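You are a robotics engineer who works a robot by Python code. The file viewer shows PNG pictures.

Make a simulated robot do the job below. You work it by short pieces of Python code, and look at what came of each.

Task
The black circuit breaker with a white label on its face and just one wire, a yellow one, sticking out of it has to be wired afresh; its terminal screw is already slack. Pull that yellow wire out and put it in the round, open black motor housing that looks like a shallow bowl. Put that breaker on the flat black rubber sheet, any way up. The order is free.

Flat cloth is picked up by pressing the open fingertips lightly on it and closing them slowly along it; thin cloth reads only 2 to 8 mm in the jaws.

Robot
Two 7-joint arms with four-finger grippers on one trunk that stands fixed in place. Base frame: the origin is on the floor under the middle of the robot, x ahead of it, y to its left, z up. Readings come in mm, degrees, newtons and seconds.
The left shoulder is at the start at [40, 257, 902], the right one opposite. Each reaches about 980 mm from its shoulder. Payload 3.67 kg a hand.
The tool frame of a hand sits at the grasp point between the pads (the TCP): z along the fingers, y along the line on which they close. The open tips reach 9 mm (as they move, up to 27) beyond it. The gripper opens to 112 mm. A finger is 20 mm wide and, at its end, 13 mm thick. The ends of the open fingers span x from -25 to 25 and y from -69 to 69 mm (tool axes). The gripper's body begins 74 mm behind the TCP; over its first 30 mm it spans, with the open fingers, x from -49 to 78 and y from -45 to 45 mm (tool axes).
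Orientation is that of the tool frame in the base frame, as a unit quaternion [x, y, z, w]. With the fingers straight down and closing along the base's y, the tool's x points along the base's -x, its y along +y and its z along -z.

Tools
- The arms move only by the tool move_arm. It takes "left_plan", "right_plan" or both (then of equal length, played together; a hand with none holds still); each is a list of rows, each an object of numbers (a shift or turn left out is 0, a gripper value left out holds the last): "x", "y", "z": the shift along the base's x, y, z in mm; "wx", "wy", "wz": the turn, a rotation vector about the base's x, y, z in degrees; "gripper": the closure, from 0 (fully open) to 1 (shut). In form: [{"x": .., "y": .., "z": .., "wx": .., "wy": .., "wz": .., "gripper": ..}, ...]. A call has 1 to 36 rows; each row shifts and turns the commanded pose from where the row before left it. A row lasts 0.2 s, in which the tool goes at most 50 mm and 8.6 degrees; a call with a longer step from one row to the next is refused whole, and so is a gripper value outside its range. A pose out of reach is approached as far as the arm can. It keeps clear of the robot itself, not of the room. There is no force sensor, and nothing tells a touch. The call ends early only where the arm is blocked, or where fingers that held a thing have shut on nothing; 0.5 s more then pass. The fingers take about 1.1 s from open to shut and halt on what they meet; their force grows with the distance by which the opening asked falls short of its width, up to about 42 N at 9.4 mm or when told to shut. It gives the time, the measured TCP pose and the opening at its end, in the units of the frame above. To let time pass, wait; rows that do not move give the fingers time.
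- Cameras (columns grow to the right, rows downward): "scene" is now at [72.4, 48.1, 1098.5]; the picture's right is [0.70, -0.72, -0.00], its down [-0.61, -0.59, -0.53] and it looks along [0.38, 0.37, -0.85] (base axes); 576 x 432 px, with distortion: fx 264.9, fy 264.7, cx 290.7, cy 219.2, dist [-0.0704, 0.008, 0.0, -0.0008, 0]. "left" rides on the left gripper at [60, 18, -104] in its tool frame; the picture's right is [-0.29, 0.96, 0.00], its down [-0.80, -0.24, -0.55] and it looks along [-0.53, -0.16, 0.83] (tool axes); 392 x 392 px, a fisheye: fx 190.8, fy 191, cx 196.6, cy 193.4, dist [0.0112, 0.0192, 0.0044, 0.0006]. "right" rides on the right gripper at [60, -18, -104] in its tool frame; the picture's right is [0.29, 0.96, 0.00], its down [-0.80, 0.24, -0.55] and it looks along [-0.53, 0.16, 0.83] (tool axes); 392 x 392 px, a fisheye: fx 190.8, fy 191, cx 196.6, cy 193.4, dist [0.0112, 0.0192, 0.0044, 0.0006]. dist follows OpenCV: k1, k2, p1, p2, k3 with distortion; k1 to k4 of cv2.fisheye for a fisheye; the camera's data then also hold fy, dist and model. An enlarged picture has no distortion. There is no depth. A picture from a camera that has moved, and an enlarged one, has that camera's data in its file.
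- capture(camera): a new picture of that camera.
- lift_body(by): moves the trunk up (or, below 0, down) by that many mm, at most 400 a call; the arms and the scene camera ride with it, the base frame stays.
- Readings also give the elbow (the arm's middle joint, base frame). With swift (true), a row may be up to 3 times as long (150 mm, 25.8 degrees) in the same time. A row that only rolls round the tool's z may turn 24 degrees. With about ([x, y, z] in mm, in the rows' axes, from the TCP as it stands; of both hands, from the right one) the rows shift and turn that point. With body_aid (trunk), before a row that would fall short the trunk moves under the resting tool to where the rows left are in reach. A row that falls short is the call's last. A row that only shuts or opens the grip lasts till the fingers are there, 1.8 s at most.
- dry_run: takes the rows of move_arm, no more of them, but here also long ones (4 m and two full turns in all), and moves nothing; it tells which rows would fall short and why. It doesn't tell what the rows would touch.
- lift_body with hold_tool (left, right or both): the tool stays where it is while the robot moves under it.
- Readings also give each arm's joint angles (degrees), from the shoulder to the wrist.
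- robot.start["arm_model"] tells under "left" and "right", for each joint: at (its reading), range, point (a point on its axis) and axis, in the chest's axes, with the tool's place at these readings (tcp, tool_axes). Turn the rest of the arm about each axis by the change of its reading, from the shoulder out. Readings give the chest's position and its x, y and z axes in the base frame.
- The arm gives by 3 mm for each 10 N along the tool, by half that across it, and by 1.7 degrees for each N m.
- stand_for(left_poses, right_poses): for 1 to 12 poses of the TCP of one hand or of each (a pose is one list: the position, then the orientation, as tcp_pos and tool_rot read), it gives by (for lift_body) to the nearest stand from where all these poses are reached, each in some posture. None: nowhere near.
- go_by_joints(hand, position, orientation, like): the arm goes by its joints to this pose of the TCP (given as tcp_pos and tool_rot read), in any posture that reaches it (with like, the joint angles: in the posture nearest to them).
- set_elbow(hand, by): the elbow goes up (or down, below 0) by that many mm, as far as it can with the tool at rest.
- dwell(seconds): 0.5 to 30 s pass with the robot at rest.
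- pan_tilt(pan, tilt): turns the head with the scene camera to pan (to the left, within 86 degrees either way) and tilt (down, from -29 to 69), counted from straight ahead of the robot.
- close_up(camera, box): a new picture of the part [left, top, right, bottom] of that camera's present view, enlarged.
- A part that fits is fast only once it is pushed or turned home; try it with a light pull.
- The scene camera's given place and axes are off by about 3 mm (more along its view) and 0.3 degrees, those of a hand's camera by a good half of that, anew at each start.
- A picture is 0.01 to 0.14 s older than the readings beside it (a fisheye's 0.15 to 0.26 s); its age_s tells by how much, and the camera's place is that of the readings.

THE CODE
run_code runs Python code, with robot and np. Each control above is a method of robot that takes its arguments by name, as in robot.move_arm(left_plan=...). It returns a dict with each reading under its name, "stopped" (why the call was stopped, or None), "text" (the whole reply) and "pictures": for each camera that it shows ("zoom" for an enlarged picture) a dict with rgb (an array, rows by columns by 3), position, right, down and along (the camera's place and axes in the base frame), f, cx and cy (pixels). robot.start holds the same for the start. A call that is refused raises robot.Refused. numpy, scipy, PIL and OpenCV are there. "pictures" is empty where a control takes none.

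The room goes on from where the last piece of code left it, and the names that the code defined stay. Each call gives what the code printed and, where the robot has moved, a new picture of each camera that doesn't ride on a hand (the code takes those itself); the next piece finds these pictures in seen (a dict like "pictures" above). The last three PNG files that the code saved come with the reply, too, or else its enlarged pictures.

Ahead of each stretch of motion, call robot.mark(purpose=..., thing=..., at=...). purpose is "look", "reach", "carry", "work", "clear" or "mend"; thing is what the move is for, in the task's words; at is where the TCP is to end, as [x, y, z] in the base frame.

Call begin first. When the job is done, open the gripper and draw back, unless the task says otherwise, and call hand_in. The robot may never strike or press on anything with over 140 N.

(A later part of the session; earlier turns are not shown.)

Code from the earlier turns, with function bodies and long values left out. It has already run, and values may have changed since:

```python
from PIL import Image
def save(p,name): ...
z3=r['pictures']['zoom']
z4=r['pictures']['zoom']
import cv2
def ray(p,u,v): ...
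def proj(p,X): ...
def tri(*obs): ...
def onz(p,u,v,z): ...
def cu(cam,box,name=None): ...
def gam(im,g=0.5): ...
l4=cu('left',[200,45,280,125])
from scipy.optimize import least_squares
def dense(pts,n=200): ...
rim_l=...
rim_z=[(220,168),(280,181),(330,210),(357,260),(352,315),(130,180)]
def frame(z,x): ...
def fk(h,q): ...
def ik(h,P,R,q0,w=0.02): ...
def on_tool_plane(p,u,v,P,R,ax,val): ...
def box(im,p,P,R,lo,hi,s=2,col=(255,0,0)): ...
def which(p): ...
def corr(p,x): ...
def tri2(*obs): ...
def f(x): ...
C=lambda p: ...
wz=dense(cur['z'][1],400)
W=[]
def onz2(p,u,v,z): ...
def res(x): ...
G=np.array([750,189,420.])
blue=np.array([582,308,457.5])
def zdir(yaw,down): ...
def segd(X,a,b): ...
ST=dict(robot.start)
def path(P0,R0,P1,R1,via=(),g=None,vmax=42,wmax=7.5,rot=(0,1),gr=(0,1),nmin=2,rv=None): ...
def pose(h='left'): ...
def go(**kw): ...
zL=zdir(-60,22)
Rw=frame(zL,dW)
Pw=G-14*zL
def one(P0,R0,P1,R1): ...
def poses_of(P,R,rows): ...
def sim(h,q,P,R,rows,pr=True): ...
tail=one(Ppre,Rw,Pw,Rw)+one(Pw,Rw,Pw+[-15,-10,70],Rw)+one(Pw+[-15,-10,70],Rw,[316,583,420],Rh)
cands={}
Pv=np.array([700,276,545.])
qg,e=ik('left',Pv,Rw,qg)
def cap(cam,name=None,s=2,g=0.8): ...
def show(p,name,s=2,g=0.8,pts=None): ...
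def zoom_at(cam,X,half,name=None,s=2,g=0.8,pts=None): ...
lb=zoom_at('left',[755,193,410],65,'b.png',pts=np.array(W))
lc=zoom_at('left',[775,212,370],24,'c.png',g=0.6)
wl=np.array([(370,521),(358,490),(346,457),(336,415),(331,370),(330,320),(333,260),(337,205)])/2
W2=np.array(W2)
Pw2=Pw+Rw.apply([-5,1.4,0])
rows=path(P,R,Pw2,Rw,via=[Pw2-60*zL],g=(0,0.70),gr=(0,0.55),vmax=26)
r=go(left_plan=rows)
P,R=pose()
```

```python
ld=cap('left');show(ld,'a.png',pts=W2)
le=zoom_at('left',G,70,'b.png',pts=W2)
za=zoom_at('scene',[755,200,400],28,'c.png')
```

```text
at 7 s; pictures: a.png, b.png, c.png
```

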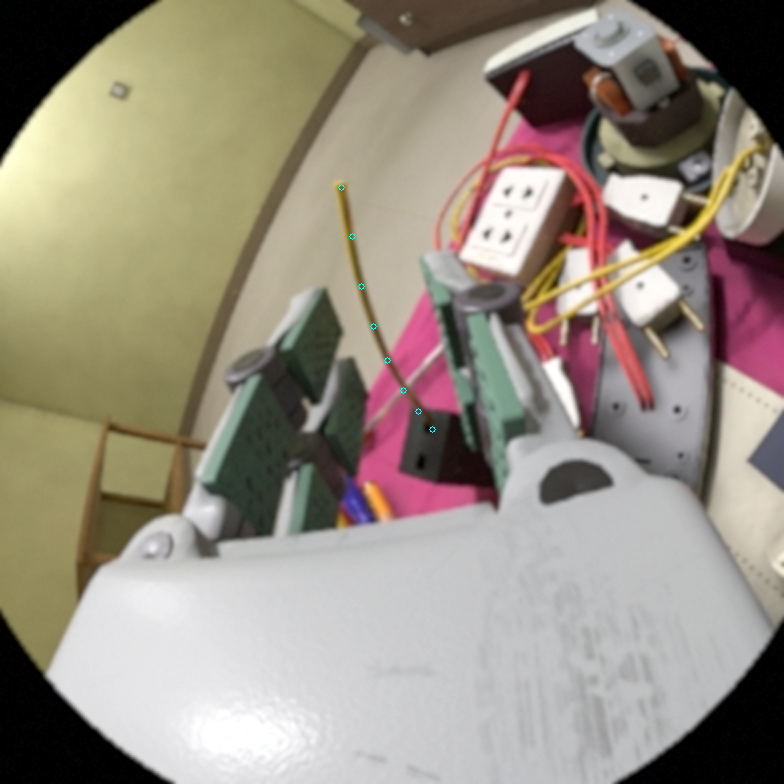

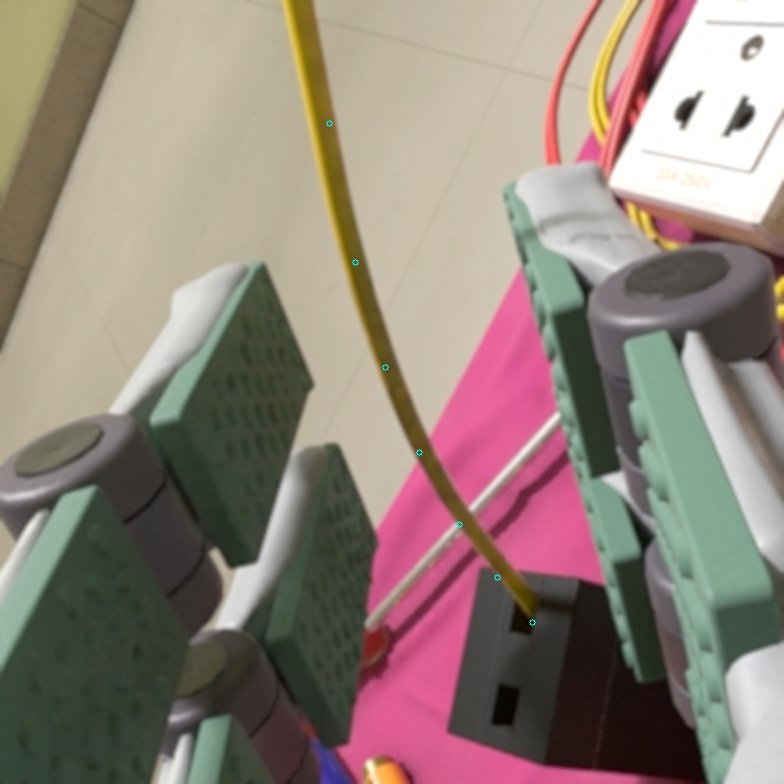

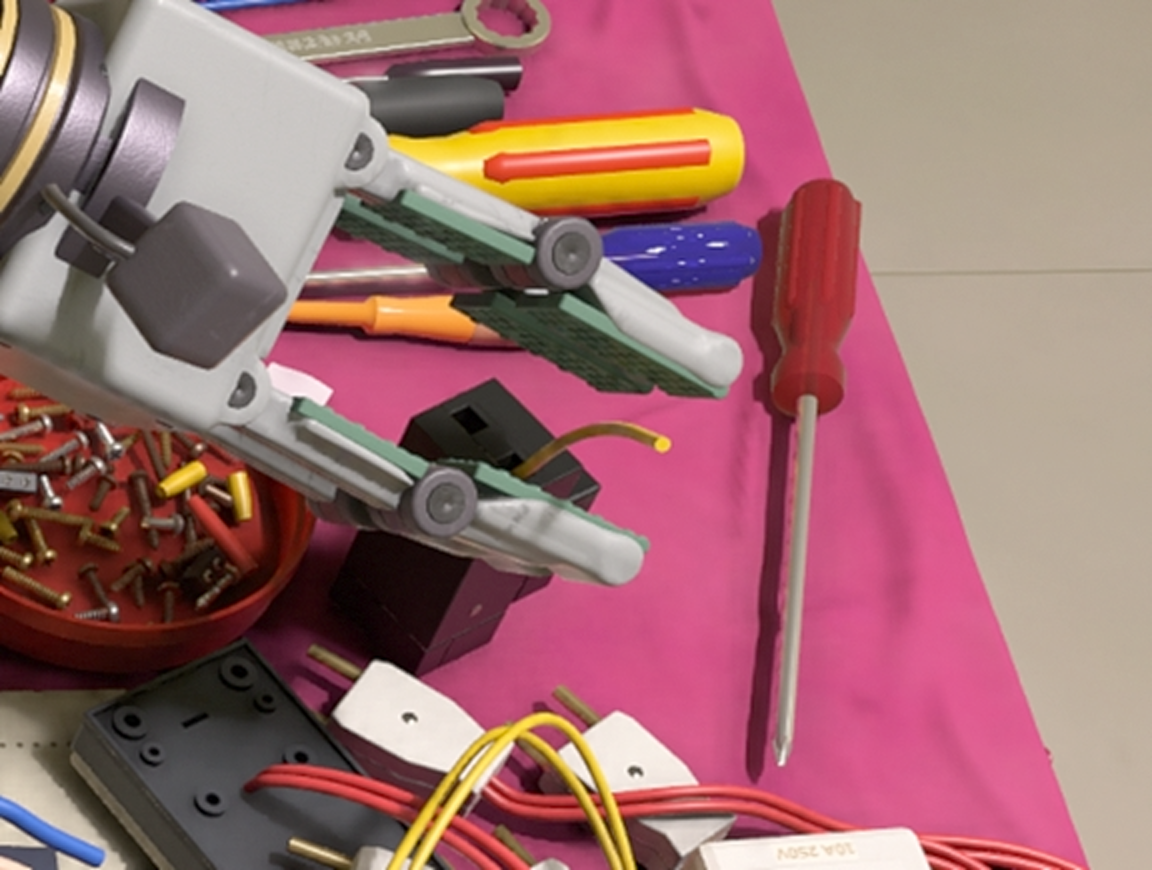

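```python
d=R.apply([0,-1.5,0])
r=go(left_plan=[dict(x=float(d[0]),y=float(d[1]),z=float(d[2]),gripper=0.78),dict(gripper=0.87),dict(gripper=1.0)])
lf=zoom_at('left',G,70,'b.png',pts=W2)
zb=zoom_at('scene',[755,200,400],28,'c.png')
```

```text
stopped None t 8.5
left [746.1, 203.1, 418.4] [-0.541, 0.629, -0.548, -0.104] 4.1 [36.1, 14.6, -11.1, 38.7, 92.3, -61.1, 44.6] [266.1, 339.4, 644.4]
at 9 s; pictures: scene, b.png, c.png
```

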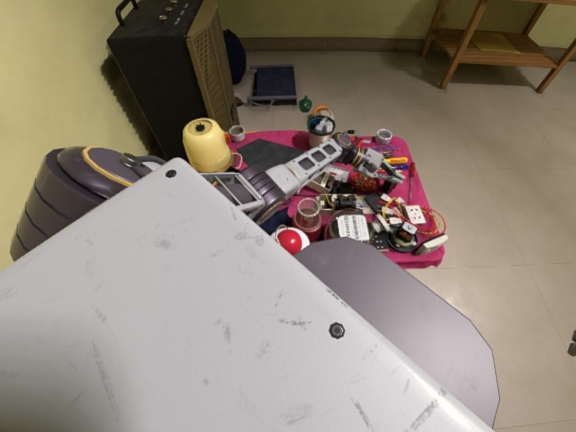

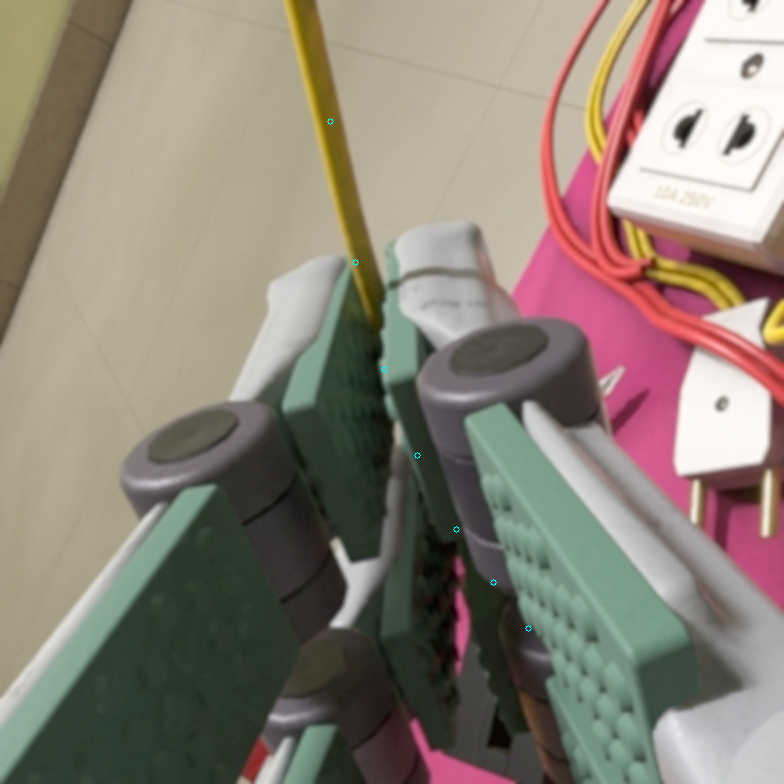

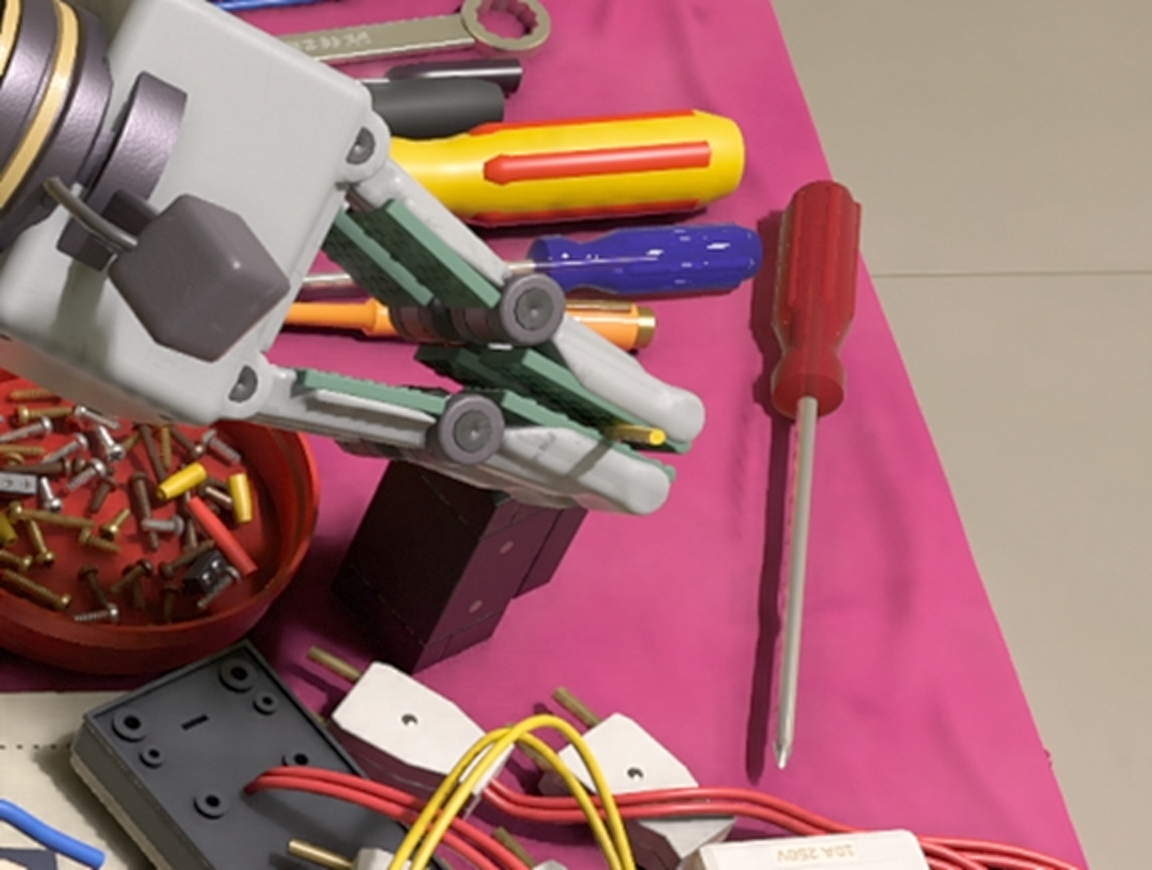

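```python
P,R=pose();u=np.array([-0.28,-0.19,0.94])
robot.mark(purpose='work',thing='yellow wire',at=[float(v) for v in P+u*35])
def row(d,**k): return dict(x=float(d[0]),y=float(d[1]),z=float(d[2]),**k)
r=go(left_plan=[row(u*1.5),row(u*2.5),row(u*3)])
zc=zoom_at('scene',[755,200,400],28,'c.png',g=0.6)
```

```text
stopped None t 9.7
left [744.5, 201.3, 427.1] [-0.541, 0.629, -0.549, -0.104] 4.1 [34.9, 15.1, -11.3, 41.8, 91.8, -60.9, 46.7] [262.4, 340.8, 640.5]
at 10 s; pictures: scene, c.png
```

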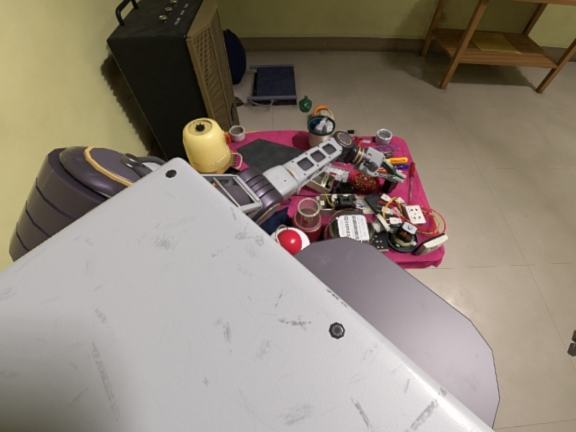

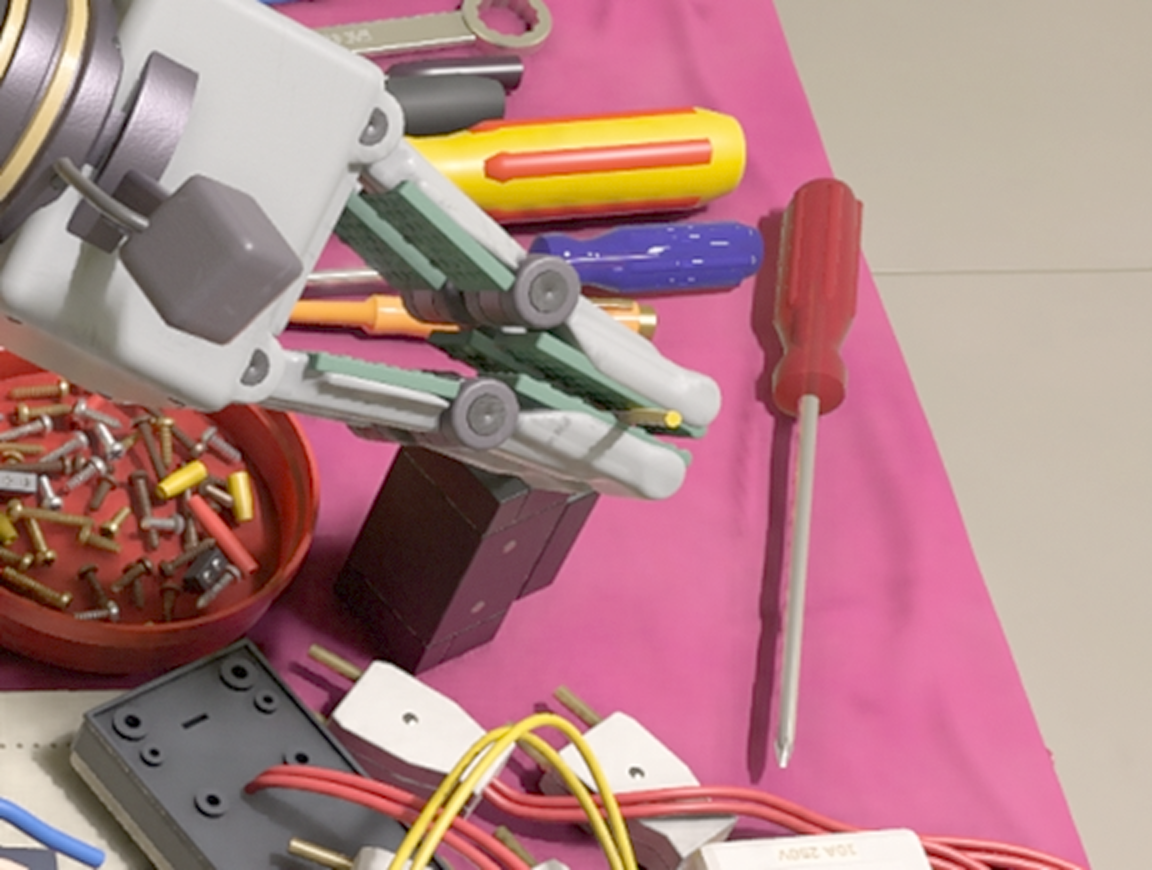

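```python
r=go(left_plan=[row(u*3),row(u*5),row(u*7),row(u*10),row(u*12),row(u*8)])
zd=zoom_at('scene',[755,200,410],28,'c.png',g=0.6)
P,R=pose()
rd=zoom_at('right',P+R.apply([-5,0,14]),26,'b.png')
ze=zoom_at('scene',[330,585,335],26,'a.png',g=0.6)
```

```text
stopped None t 11.3
left [730.5, 192.9, 469.2] [-0.541, 0.63, -0.548, -0.103] 4.1 [29.2, 18.9, -13.6, 57.5, 90.9, -59.3, 57.7] [232.4, 363.1, 621.5]
at 11 s; pictures: scene, c.png, b.png, a.png
```

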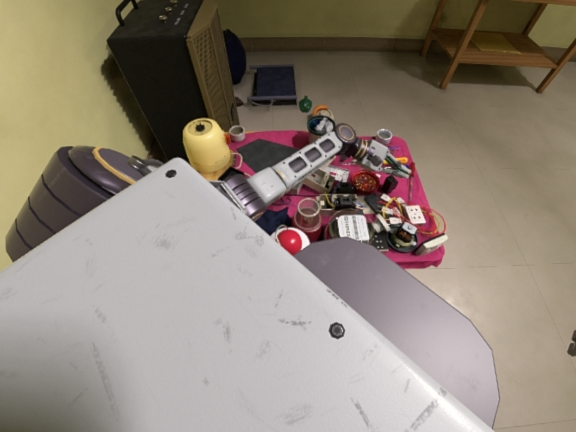

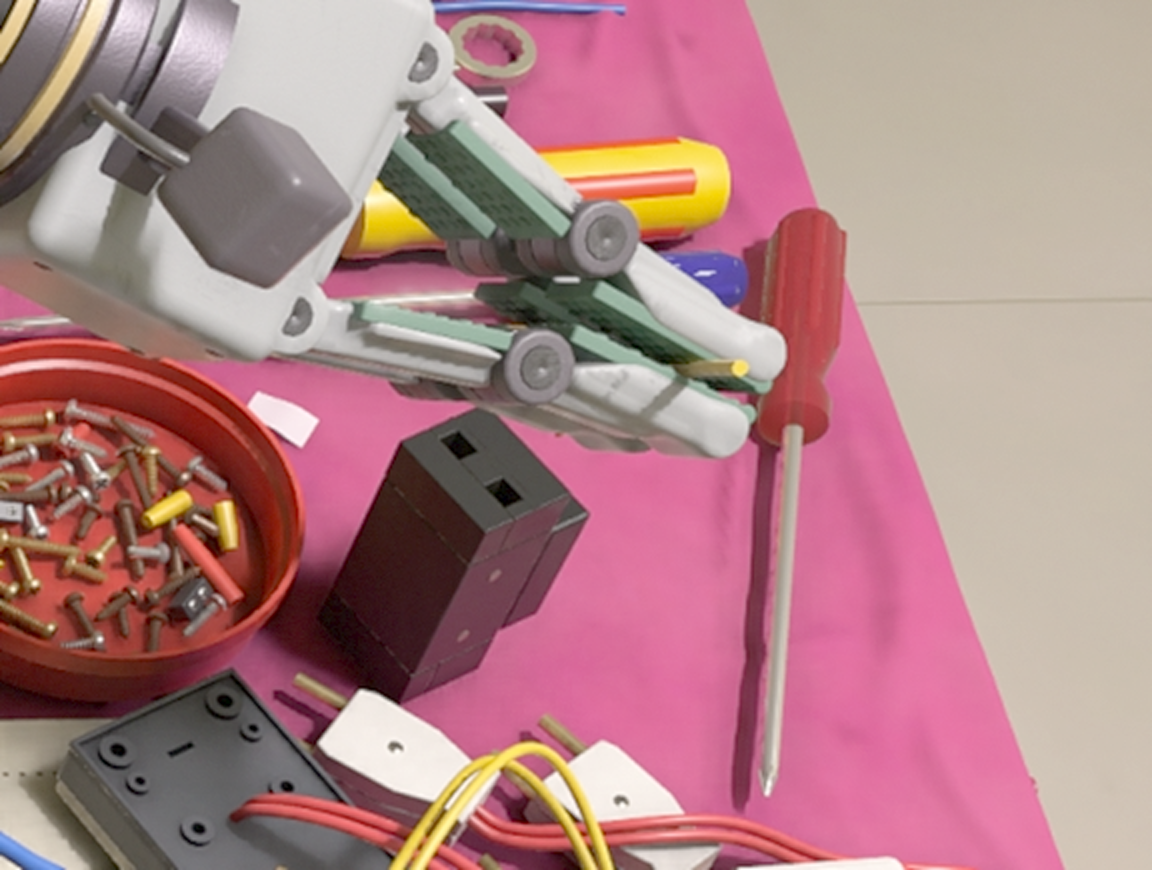

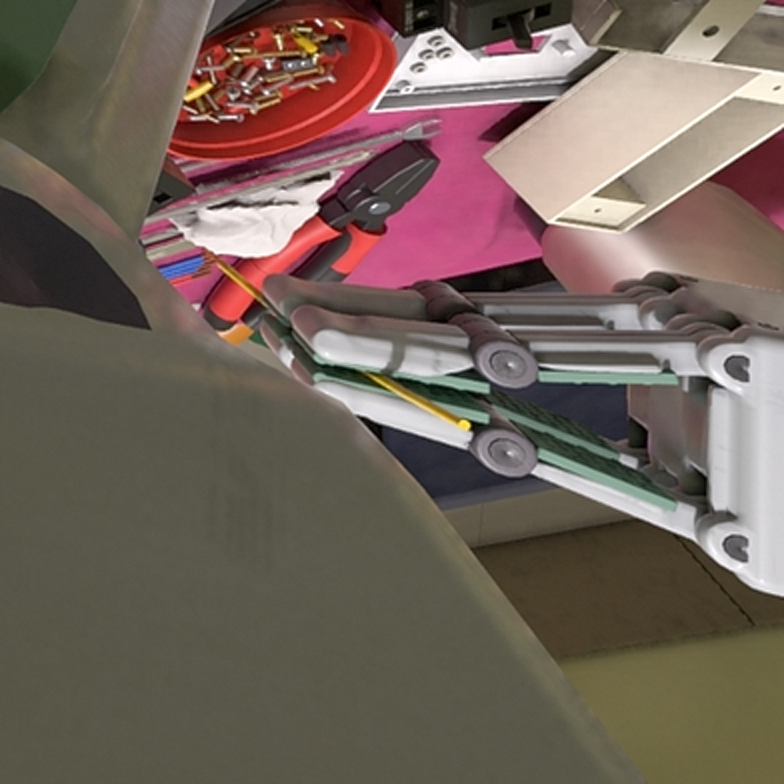

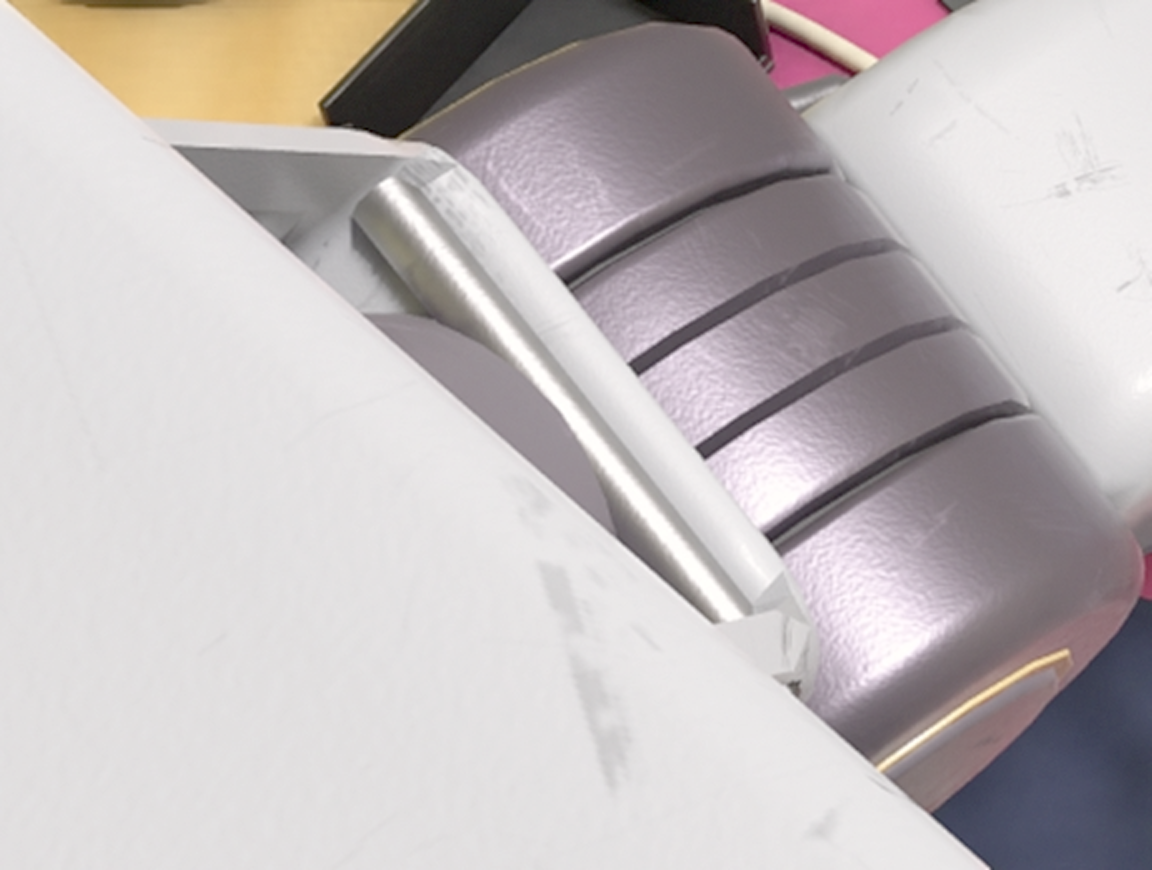

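```python
re_=zoom_at('right',P+R.apply([-45,0,25]),12,'b.png',g=0.8)
for n,a,b in [('low',(557,434),(206,254)),('tip',(740,368),(465,426))]:
    X,e=tri((C(zd),a[0]/2,a[1]/2),(C(rd),b[0]/2,b[1]/2));print(n,X,e,R.inv().apply(X-P).round(1))
# map of housing inside
for n,q,z in [('hubc',(308,460),330),('hub edge',(213,470),330),('p1',(259,607),338),('p2',(342,600),333),('p3',(410,530),333),('p4',(441,433),338),('p5',(404,340),333),('p6',(318,305),335),('p7',(228,349),338),('p8',(181,445),335),('p9',(193,546),335),('blk1',(455,522),335),('blk2',(495,447),335),('blk3',(520,550),340),('greywire',(462,547),360),('bluewire',(305,690),350),('pink',(240,535),350),('cloth',(128,560),345)]:
    print(n,onz(C(l4),q[0]/2,q[1]/2,z)-[316,583.5,0])
print('greywire',tri((C(z4),186,166),(C(l4),231,273.5)),'pink',tri((C(z4),248,333),(C(l4),245/2,541/2)),tri((C(z4),258,316),(C(l4),245/2,541/2)))
```

```text
low [766.7 201.3 406.8] [1.5, 1.5] [-64.1   5.8  33.6]
tip [705.6 161.5 507.8] [0.5, 0.5] [55.5  3.3 -1. ]
hubc [ -2.3  -2.2 330. ]
hub edge [ -8.3 -30.9 330. ]
p1 [ 32.2 -25.5 338. ]
p2 [ 38.8   1.4 333. ]
p3 [ 25.4  25.1 333. ]
p4 [  2.   35.9 338. ]
p5 [-23.7  29.3 333. ]
p6 [-39.2   6.  335. ]
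p7 [-36.7 -21.4 338. ]
p8 [-17.7 -39.5 335. ]
p9 [  9.5 -41.9 335. ]
blk1 [ 27.1  38.4 335. ]
blk2 [ 10.7  52.1 335. ]
blk3 [ 40.   55.8 340. ]
greywire [ 30.8  32.8 360. ]
bluewire [ 58.5 -17.4 350. ]
pink [  9.4 -28.9 350. ]
cloth [  6.3 -63.1 345. ]
greywire (array([342.3, 608.6, 387.5]), [0.3, 0.3]) pink (array([326.2, 559.3, 331.9]), [3.3, 3.3]) (array([328.1, 556.6, 343.3]), [0.0, 0.0])
at 11 s; pictures: b.png
```

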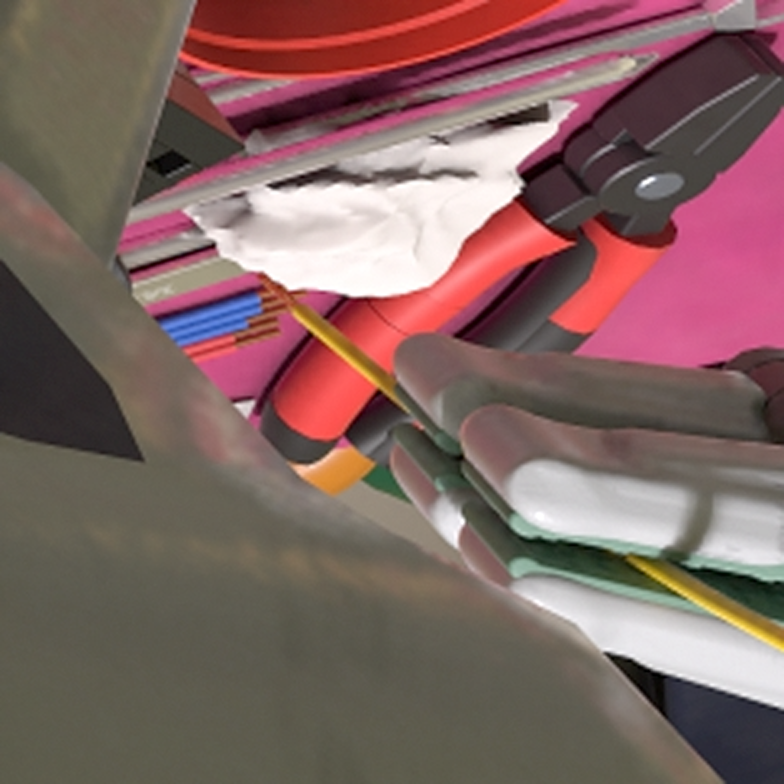

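```python
Wt=np.array([[-64.1,5.8,33.6],[-48,4,27],[-33,2,22],[-18,0,17.5],[-1.6,-1,13.5],[14,-1,10],[29,0.3,6.5],[44,2.3,3],[57,4,-1.3]])
wc=(Wt[0]+Wt[-1])/2
def Rplace(hy,t):
    h=zdir(hy,0);t=np.radians(t);return frame(np.array([0,0,-1.])*np.cos(t)-h*np.sin(t),h)
H=np.array([316,583.5,346.])
Rb=frame(zdir(-17.8,52),[0,0,1])
for hy in (-46,134):
    Rh=Rplace(hy,13);Ph=H+[0,0,4]-Rh.apply(wc);Pa=Ph+[0,0,75]
    rows=path(P,R,Pa,Rh,via=[[690,215,610],[Pa[0]+15,Pa[1]-15,590]],rot=(0.05,0.92),vmax=45,wmax=8)
    nxt=path(Pa,Rh,[730,232,420],Rb,via=[[Pa[0]+15,Pa[1]-15,560],[640,260,580]],vmax=200,wmax=50)
    print(hy,len(rows),Ph,robot.dry_run(left_plan=rows+one(Pa,Rh,Ph,Rh)+one(Ph,Rh,Pa,Rh)+nxt)['text'])
    cands[hy]=rows
    if hy==-46: sim('left',ST['left_joint angles'],P,R,rows+nxt)
```

```text
-46 17 [324.45126361 581.80228739 364.9375003 ] every row is in reach
1 [727. 195. 479.] [ 29.  20. -14.  59.  91. -60.  59.] 0.0 elb [229. 367. 626.] wd 686 blue 109
2 [716. 204. 499.] [ 26.  22. -13.  66.  90. -60.  64.] 0.0 elb [214. 382. 622.] wd 666 blue 118
3 [692. 225. 523.] [ 22.  28. -14.  78.  84. -59.  79.] 0.0 elb [186. 414. 623.] wd 625 blue 128
4 [662. 252. 541.] [ 18.  34. -12.  88.  78. -61.  93.] 0.0 elb [159. 447. 630.] wd 585 blue 125
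5 [630. 281. 553.] [ 13.  40. -10.  96.  74. -63. 104.] 0.0 elb [134. 476. 643.] wd 550 blue 110
6 [599. 312. 560.] [  9.  45.  -8. 102.  72. -67. 113.] 0.0 elb [111. 501. 658.] wd 522 blue 104
7 [567. 342. 564.] [  4.  50.  -4. 107.  70. -71. 120.] 0.0 elb [ 90. 523. 676.] wd 498 blue 112
8 [535. 373. 564.] [ -1.  54.   0. 111.  69. -74. 126.] 0.0 elb [ 69. 541. 695.] wd 480 blue 134
9 [503. 404. 562.] [ -7.  57.   5. 114.  68. -78. 130.] 0.0 elb [ 49. 554. 712.] wd 466 blue 163
10 [472. 435. 558.] [-13.  59.  11. 116.  66. -82. 134.] 0.0 elb [ 30. 561. 725.] wd 456 blue 196
11 [441. 466. 550.] [-19.  60.  16. 117.  64. -87. 136.] 0.0 elb [ 13. 565. 733.] wd 451 blue 231
12 [410. 496. 539.] [-25.  60.  20. 117.  62. -91. 138.] 0.0 elb [ -2. 566. 738.] wd 451 blue 267
13 [381. 525. 523.] [-29.  60.  22. 116.  59. -94. 140.] 0.0 elb [-14. 567. 743.] wd 456 blue 303
14 [354. 553. 501.] [-32.  60.  22. 113.  56. -95. 142.] 0.0 elb [-21. 568. 748.] wd 467 blue 337
15 [334. 572. 473.] [-34.  60.  20. 111.  53. -94. 143.] 0.0 elb [-27. 567. 748.] wd 481 blue 357
16 [326. 580. 450.] [-35.  59.  19. 109.  52. -91. 141.] 0.0 elb [-32. 564. 744.] wd 491 blue 362
17 [324. 582. 440.] [-34.  59.  18. 108.  51. -90. 141.] 0.0 elb [-32. 563. 742.] wd 496 blue 362
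18 [339. 567. 475.] [-34.  58.  22. 112.  53. -93. 143.] 0.0 elb [-35. 561. 740.] wd 477 blue 354
19 [403. 504. 519.] [-21.  58.  15. 115.  57. -95. 153.] 0.0 elb [  5. 558. 723.] wd 461 blue 273
20 [518. 394. 534.] [  5.  44.  -3. 111.  47. -94. 165.] 0.0 elb [ 93. 501. 654.] wd 482 blue 132
21 [637. 292. 505.] [ 18.  29. -14.  97.  34. -81. 172.] 0.0 elb [165. 418. 615.] wd 546 blue 74
22 [707. 243. 453.] [ 22.  18. -16.  82.  26. -65. 172.] 0.0 elb [195. 356. 602.] wd 610 blue 114
23 [730. 232. 420.] [ 23.  15. -16.  74.  25. -56. 172.] 0.0 elb [205. 338. 601.] wd 639 blue 110
134 23 [307.54873639 585.19771261 364.9375003 ] every row is in reach
at 11 s; pictures: scene
```

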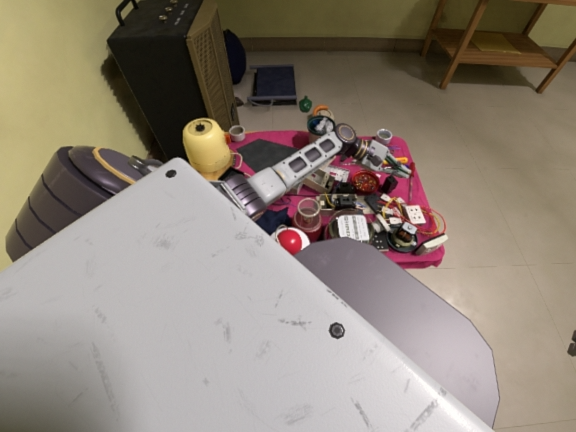

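```python
Rh=Rplace(136,13);Ph=H+[0,0,4]-Rh.apply(wc);Pa=Ph+[0,0,70]
rows=path(P,R,Pa,Rh,via=[[690,215,610],[Pa[0]+15,Pa[1]-15,580]],rot=(0.0,0.97),vmax=45,wmax=8.4)
print(len(rows),min(np.linalg.norm(r_.apply(Wt)+p_-blue,axis=1).min() for p_,r_ in poses_of(P,R,rows)))
t=robot.dry_run(left_plan=rows+one(Pa,Rh,Ph,Rh))['text'];print(t)
assert t.startswith('every')
robot.mark(purpose='carry',thing='yellow wire',at=[float(v) for v in Ph])
r=go(left_plan=rows)
P,R=pose();print(Pa)
ang=np.radians(np.arange(0,360,15));rim=H+70.3*np.stack([np.cos(ang),np.sin(ang),0*ang],1)
lg=cap('left');show(lg,'a.png',pts=np.r_[rim,R.apply(Wt)+P])
lh=zoom_at('left',H,90,'b.png',pts=np.r_[rim,R.apply(Wt)+P],g=0.6)
zf=zoom_at('scene',[325,585,380],34,'c.png',g=0.6)
```

```text
20 83.15201889707306
every row is in reach
stopped None t 16.2
left [306.5, 585.1, 435.5] [0.373, 0.921, -0.044, 0.102] 4.1 [-45.8, 45.0, 36.4, 107.5, 66.8, -75.8, -57.0] [-109.8, 515.1, 721.6]
[307.49463536 584.90173356 434.9375003 ]
at 16 s; pictures: scene, a.png, b.png, c.png
```

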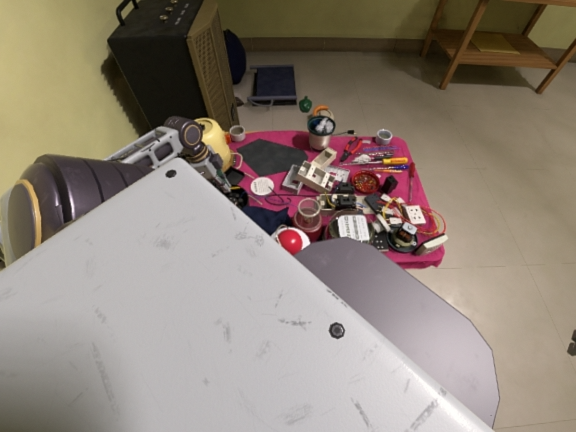

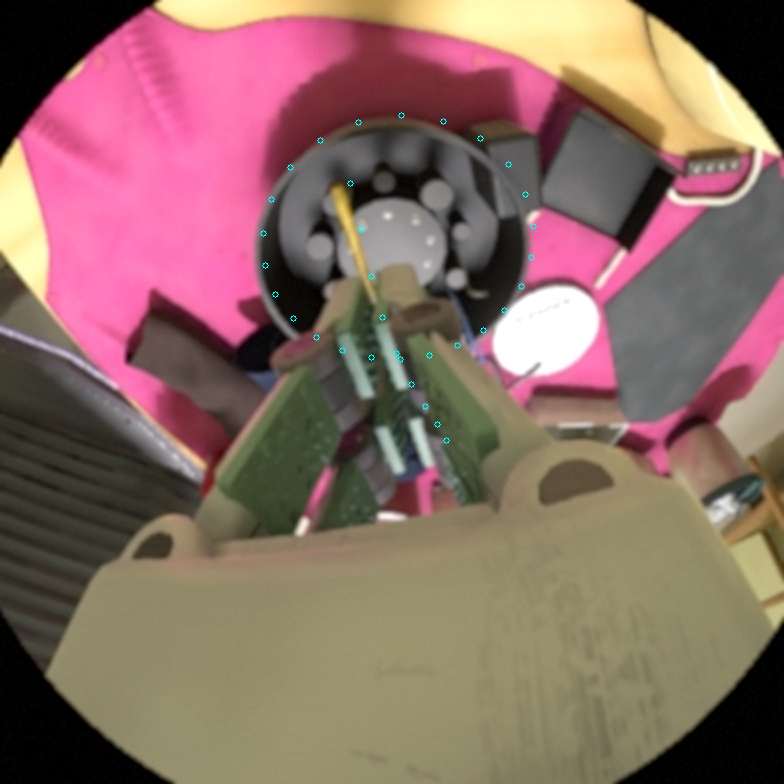

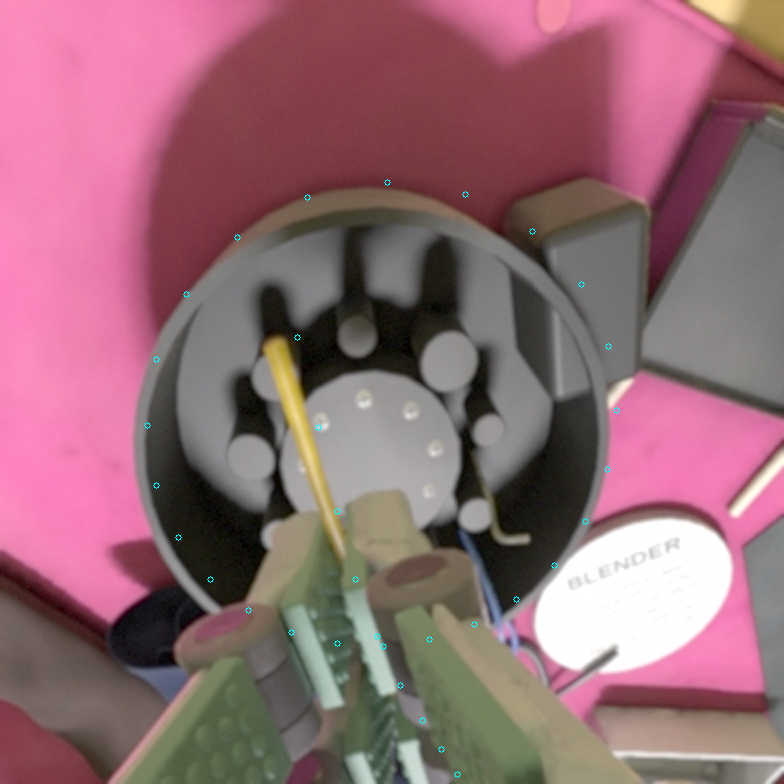

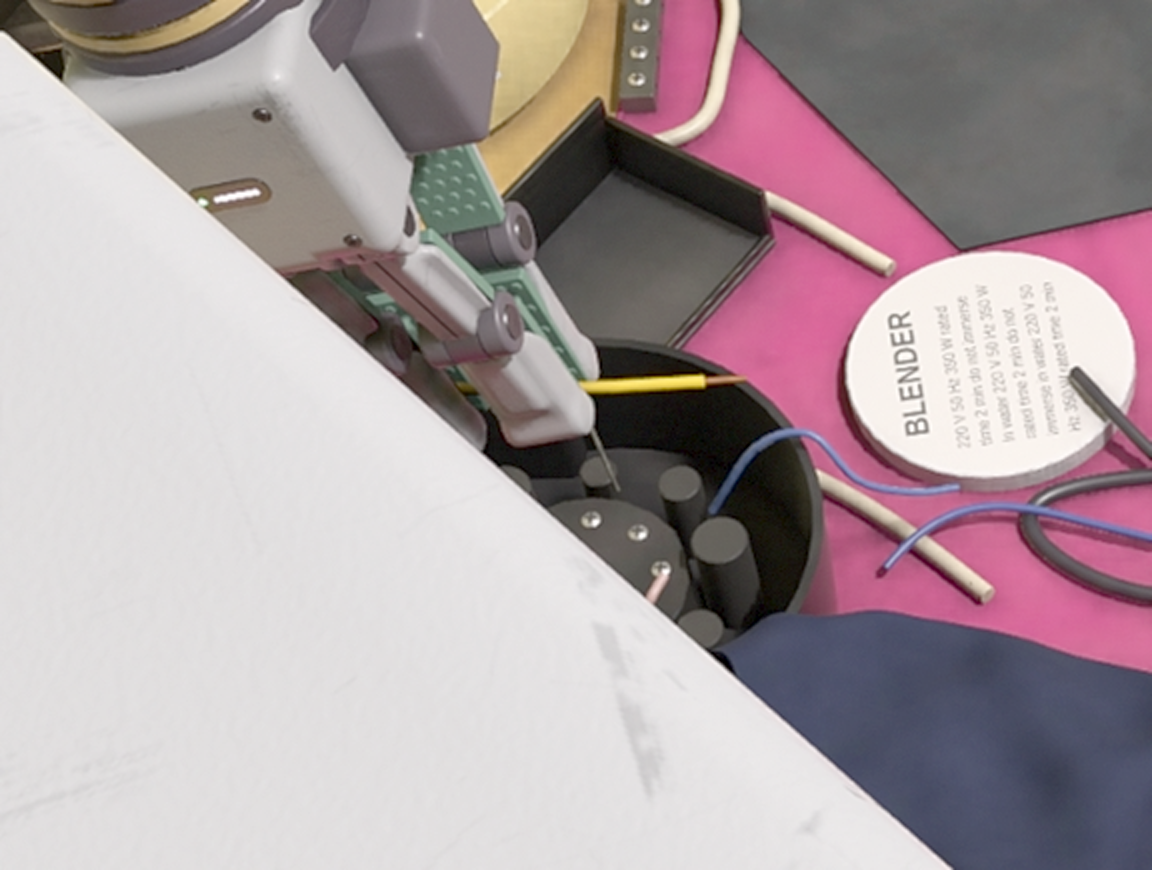

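```python
rim_h=np.array([(370,215),(450,226),(520,268),(575,330),(601,410),(595,490),(555,575),(290,228),(220,272),(165,345),(141,440),(160,530),(205,595)])/2
def res(x):
    return [2*(np.linalg.norm(onz2(lh,*q,x[2])[:2]-x[:2])-x[3]) for q in rim_h]+[np.linalg.norm(onz2(C(l4),*q,x[2])[:2]-x[:2])-x[3] for q in rim_l]+[np.linalg.norm(onz2(C(z4),*q,x[2])[:2]-x[:2])-x[3] for q in rim_z]
s=least_squares(res,[300,570,350,80]);print('housing',s.x,s.fun.round(1))
s2=least_squares(lambda x:[2*(np.linalg.norm(onz2(lh,*q,x[2])[:2]-x[:2])-x[3]) for q in rim_h]+[np.linalg.norm(onz2(l4,*q,x[2])[:2]-x[:2])-x[3] for q in rim_l],s.x);print(s2.x)
for n,a,b in [('p4',(448,361),(441,433)),('p5',(356,335),(404,340)),('p3',(488,430),(410,530)),('p7',(251,457),(228,349)),('p2',(475,515),(342,600)),('s',(364,398),(359,398)),('s',(411,410),(379,449)),('s',(436,448),(365,505)),('s',(321,422),(314,379)),('grey',(528,540),(462,547))]:
    print(n,tri((lh,a[0]/2,a[1]/2),(l4,b[0]/2,b[1]/2)))
print('s',tri((lh,436/2,448/2),(C(zf),591/2,520/2)),tri((lh,429/2,490/2),(C(zf),591/2,520/2)),'p2',tri((lh,475/2,515/2),(C(zf),680/2,483/2)))
print(proj(C(zf),R.apply(Wt)+P)*2, (R.apply(Wt)+P).round(1))
print(on_tool_plane(lh,275/2,340/2,P,R,2,-1))
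```

```text
housing [314.89518955 579.73610464 353.89006542  68.28738024] [-0.1 -0.5 -2.5 -2.1 -2.  -1.6  1.7  1.3  0.9  0.2  0.2 -0.6 -1.1  1.
  1.8  2.9  1.4  3.5  5.1  0.8  0.  -0.3 -1.5 -1.4 -2.2 -2.3  0.3  1.3
  1.2  1. ]
[314.69223123 580.20218666 355.31255535  67.86171455]
p4 (array([317.8, 619.2, 337.8]), [0.8, 0.8])
p5 (array([291.9, 611.9, 336. ]), [0.8, 0.8])
p3 (array([341.3, 608. , 334.4]), [0.5, 0.5])
p7 (array([279.3, 563.1, 330.7]), [0.4, 0.4])
p2 (array([353.8, 583.6, 338.3]), [0.8, 0.8])
s (array([302.2, 597.7, 334.1]), [0.6, 0.6])
s (array([316.7, 601.6, 334.2]), [0.7, 0.7])
s (array([330.2, 595.4, 334.2]), [0.7, 0.7])
s (array([293.8, 585.5, 334.9]), [0.5, 0.5])
grey (array([341.2, 605.8, 395.2]), [0.9, 0.9])
s (array([329.9, 594.3, 331.3]), [0.6, 0.6]) (array([328.2, 585.9, 344.1]), [3.0, 3.0]) p2 (array([353.9, 582.5, 336.4]), [0.1, 0.1])
[[751.13333568 372.26447289]
 [683.21285798 372.24920644]
 [621.07462805 375.90936235]
 [559.35264749 380.76907995]
 [493.51650232 384.68962701]
 [431.68705731 386.26877979]
 [372.58035587 383.54431428]
 [313.87760289 378.71169984]
 [260.66289358 371.63996716]] [[360.7 540.5 416.9]
 [347.1 551.2 419.7]
 [334.4 560.7 421.3]
 [321.8 570.1 422.4]
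 [309.  581.2 422.7]
 [297.5 592.3 422.7]
 [287.4 604.  422.8]
 [277.7 616.1 422.8]
 [269.1 626.8 424.2]]
[58.  1. -1.]
at 16 s; pictures: none, as the robot has not moved
```

```python
H=np.array([314.8,580.3,354.5]);rim=H+68*np.stack([np.cos(ang),np.sin(ang),0*ang],1)
print('floor r',[round(np.linalg.norm(onz2(l4,q[0]/2,q[1]/2,305)[:2]-H[:2]),1) for q in [(330,201),(430,235),(490,340),(498,430),(135,340),(200,235)]],[round(np.linalg.norm(onz2(lh,q[0]/2,q[1]/2,305)[:2]-H[:2]),1) for q in [(178,400),(200,470),(552,420),(525,480)]])
P1=np.array([307.5,582.6,378])
r=go(left_plan=path(P,R,P1,R,vmax=18))
P,R=pose()
Wt[-1]=[58,1,-1];Wt[-2]=[44,0.8,3]
li=zoom_at('left',H+[-20,20,0],95,'b.png',pts=np.r_[rim,R.apply(Wt)+P],g=0.6)
zg=zoom_at('scene',[335,570,355],22,'c.png',g=0.6)
print((R.apply(Wt)+P-H).round(1))
```

```text
floor r [np.float64(65.5), np.float64(67.5), np.float64(67.0), np.float64(66.9), np.float64(61.7), np.float64(67.0)] [np.float64(66.3), np.float64(64.4), np.float64(66.7), np.float64(64.5)]
stopped None t 17.9
left [309.1, 582.8, 376.0] [0.373, 0.921, -0.044, 0.102] 4.1 [-41.7, 44.5, 28.4, 101.1, 64.3, -70.0, -59.1] [-95.9, 513.6, 706.2]
[[ 48.5 -42.1   2.9]
 [ 34.9 -31.4   5.7]
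 [ 22.2 -21.9   7.3]
 [  9.6 -12.5   8.4]
 [ -3.2  -1.4   8.7]
 [-14.7   9.7   8.7]
 [-24.8  21.4   8.8]
 [-35.5  32.4   8.9]
 [-45.8  42.7   9.7]]
at 18 s; pictures: scene, b.png, c.png
```

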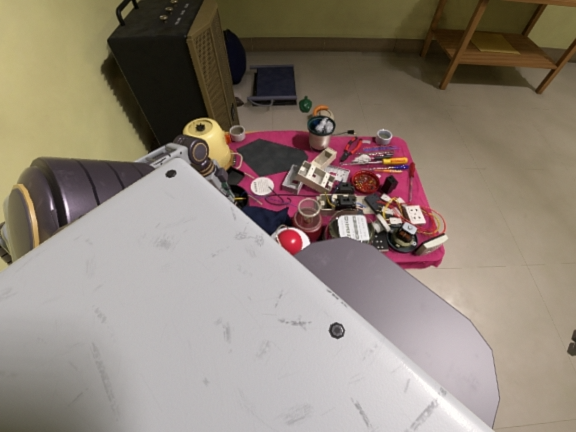

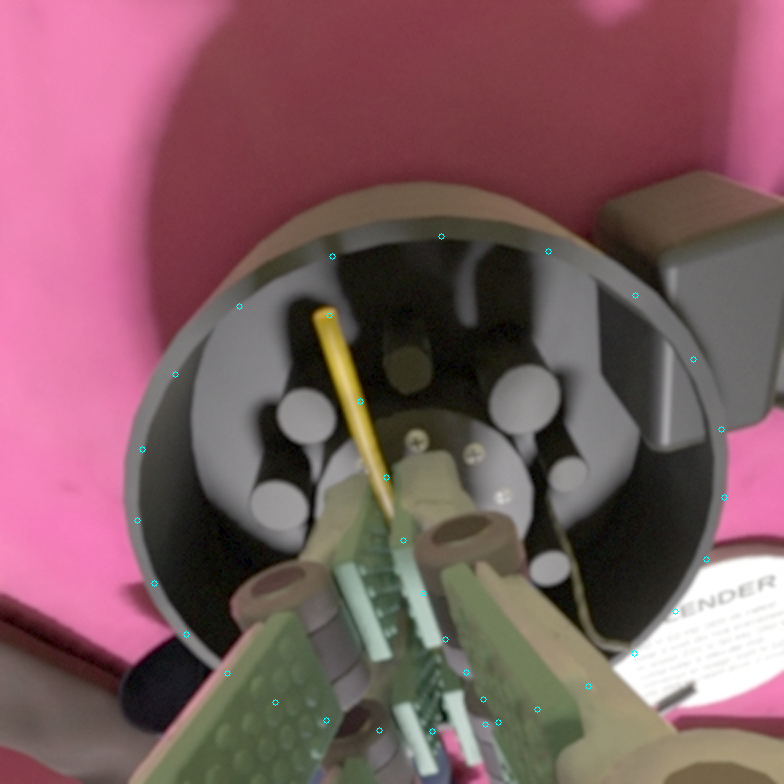

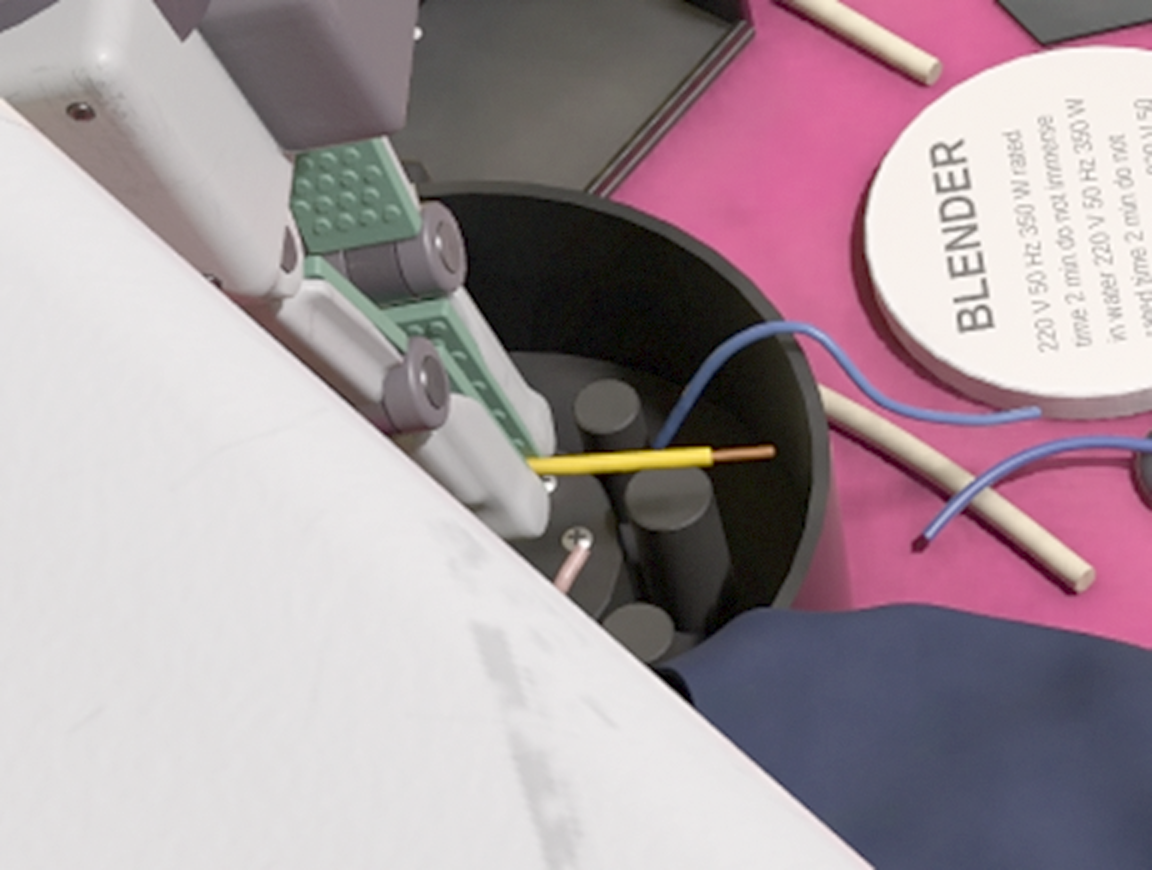

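```python
r=go(left_plan=[dict(z=-5),dict(z=-3.5),dict(gripper=0.85)])
lj=zoom_at('left',H+[-20,20,0],95,'b.png',g=0.6)
zh=zoom_at('scene',[335,570,355],22,'c.png',g=0.6)
```

```text
stopped None t 19.0
left [309.1, 583.3, 369.1] [0.373, 0.921, -0.045, 0.102] 16.7 [-41.1, 44.4, 27.4, 100.1, 64.1, -69.3, -59.4] [-95.9, 512.1, 703.5]
at 19 s; pictures: scene, b.png, c.png
```

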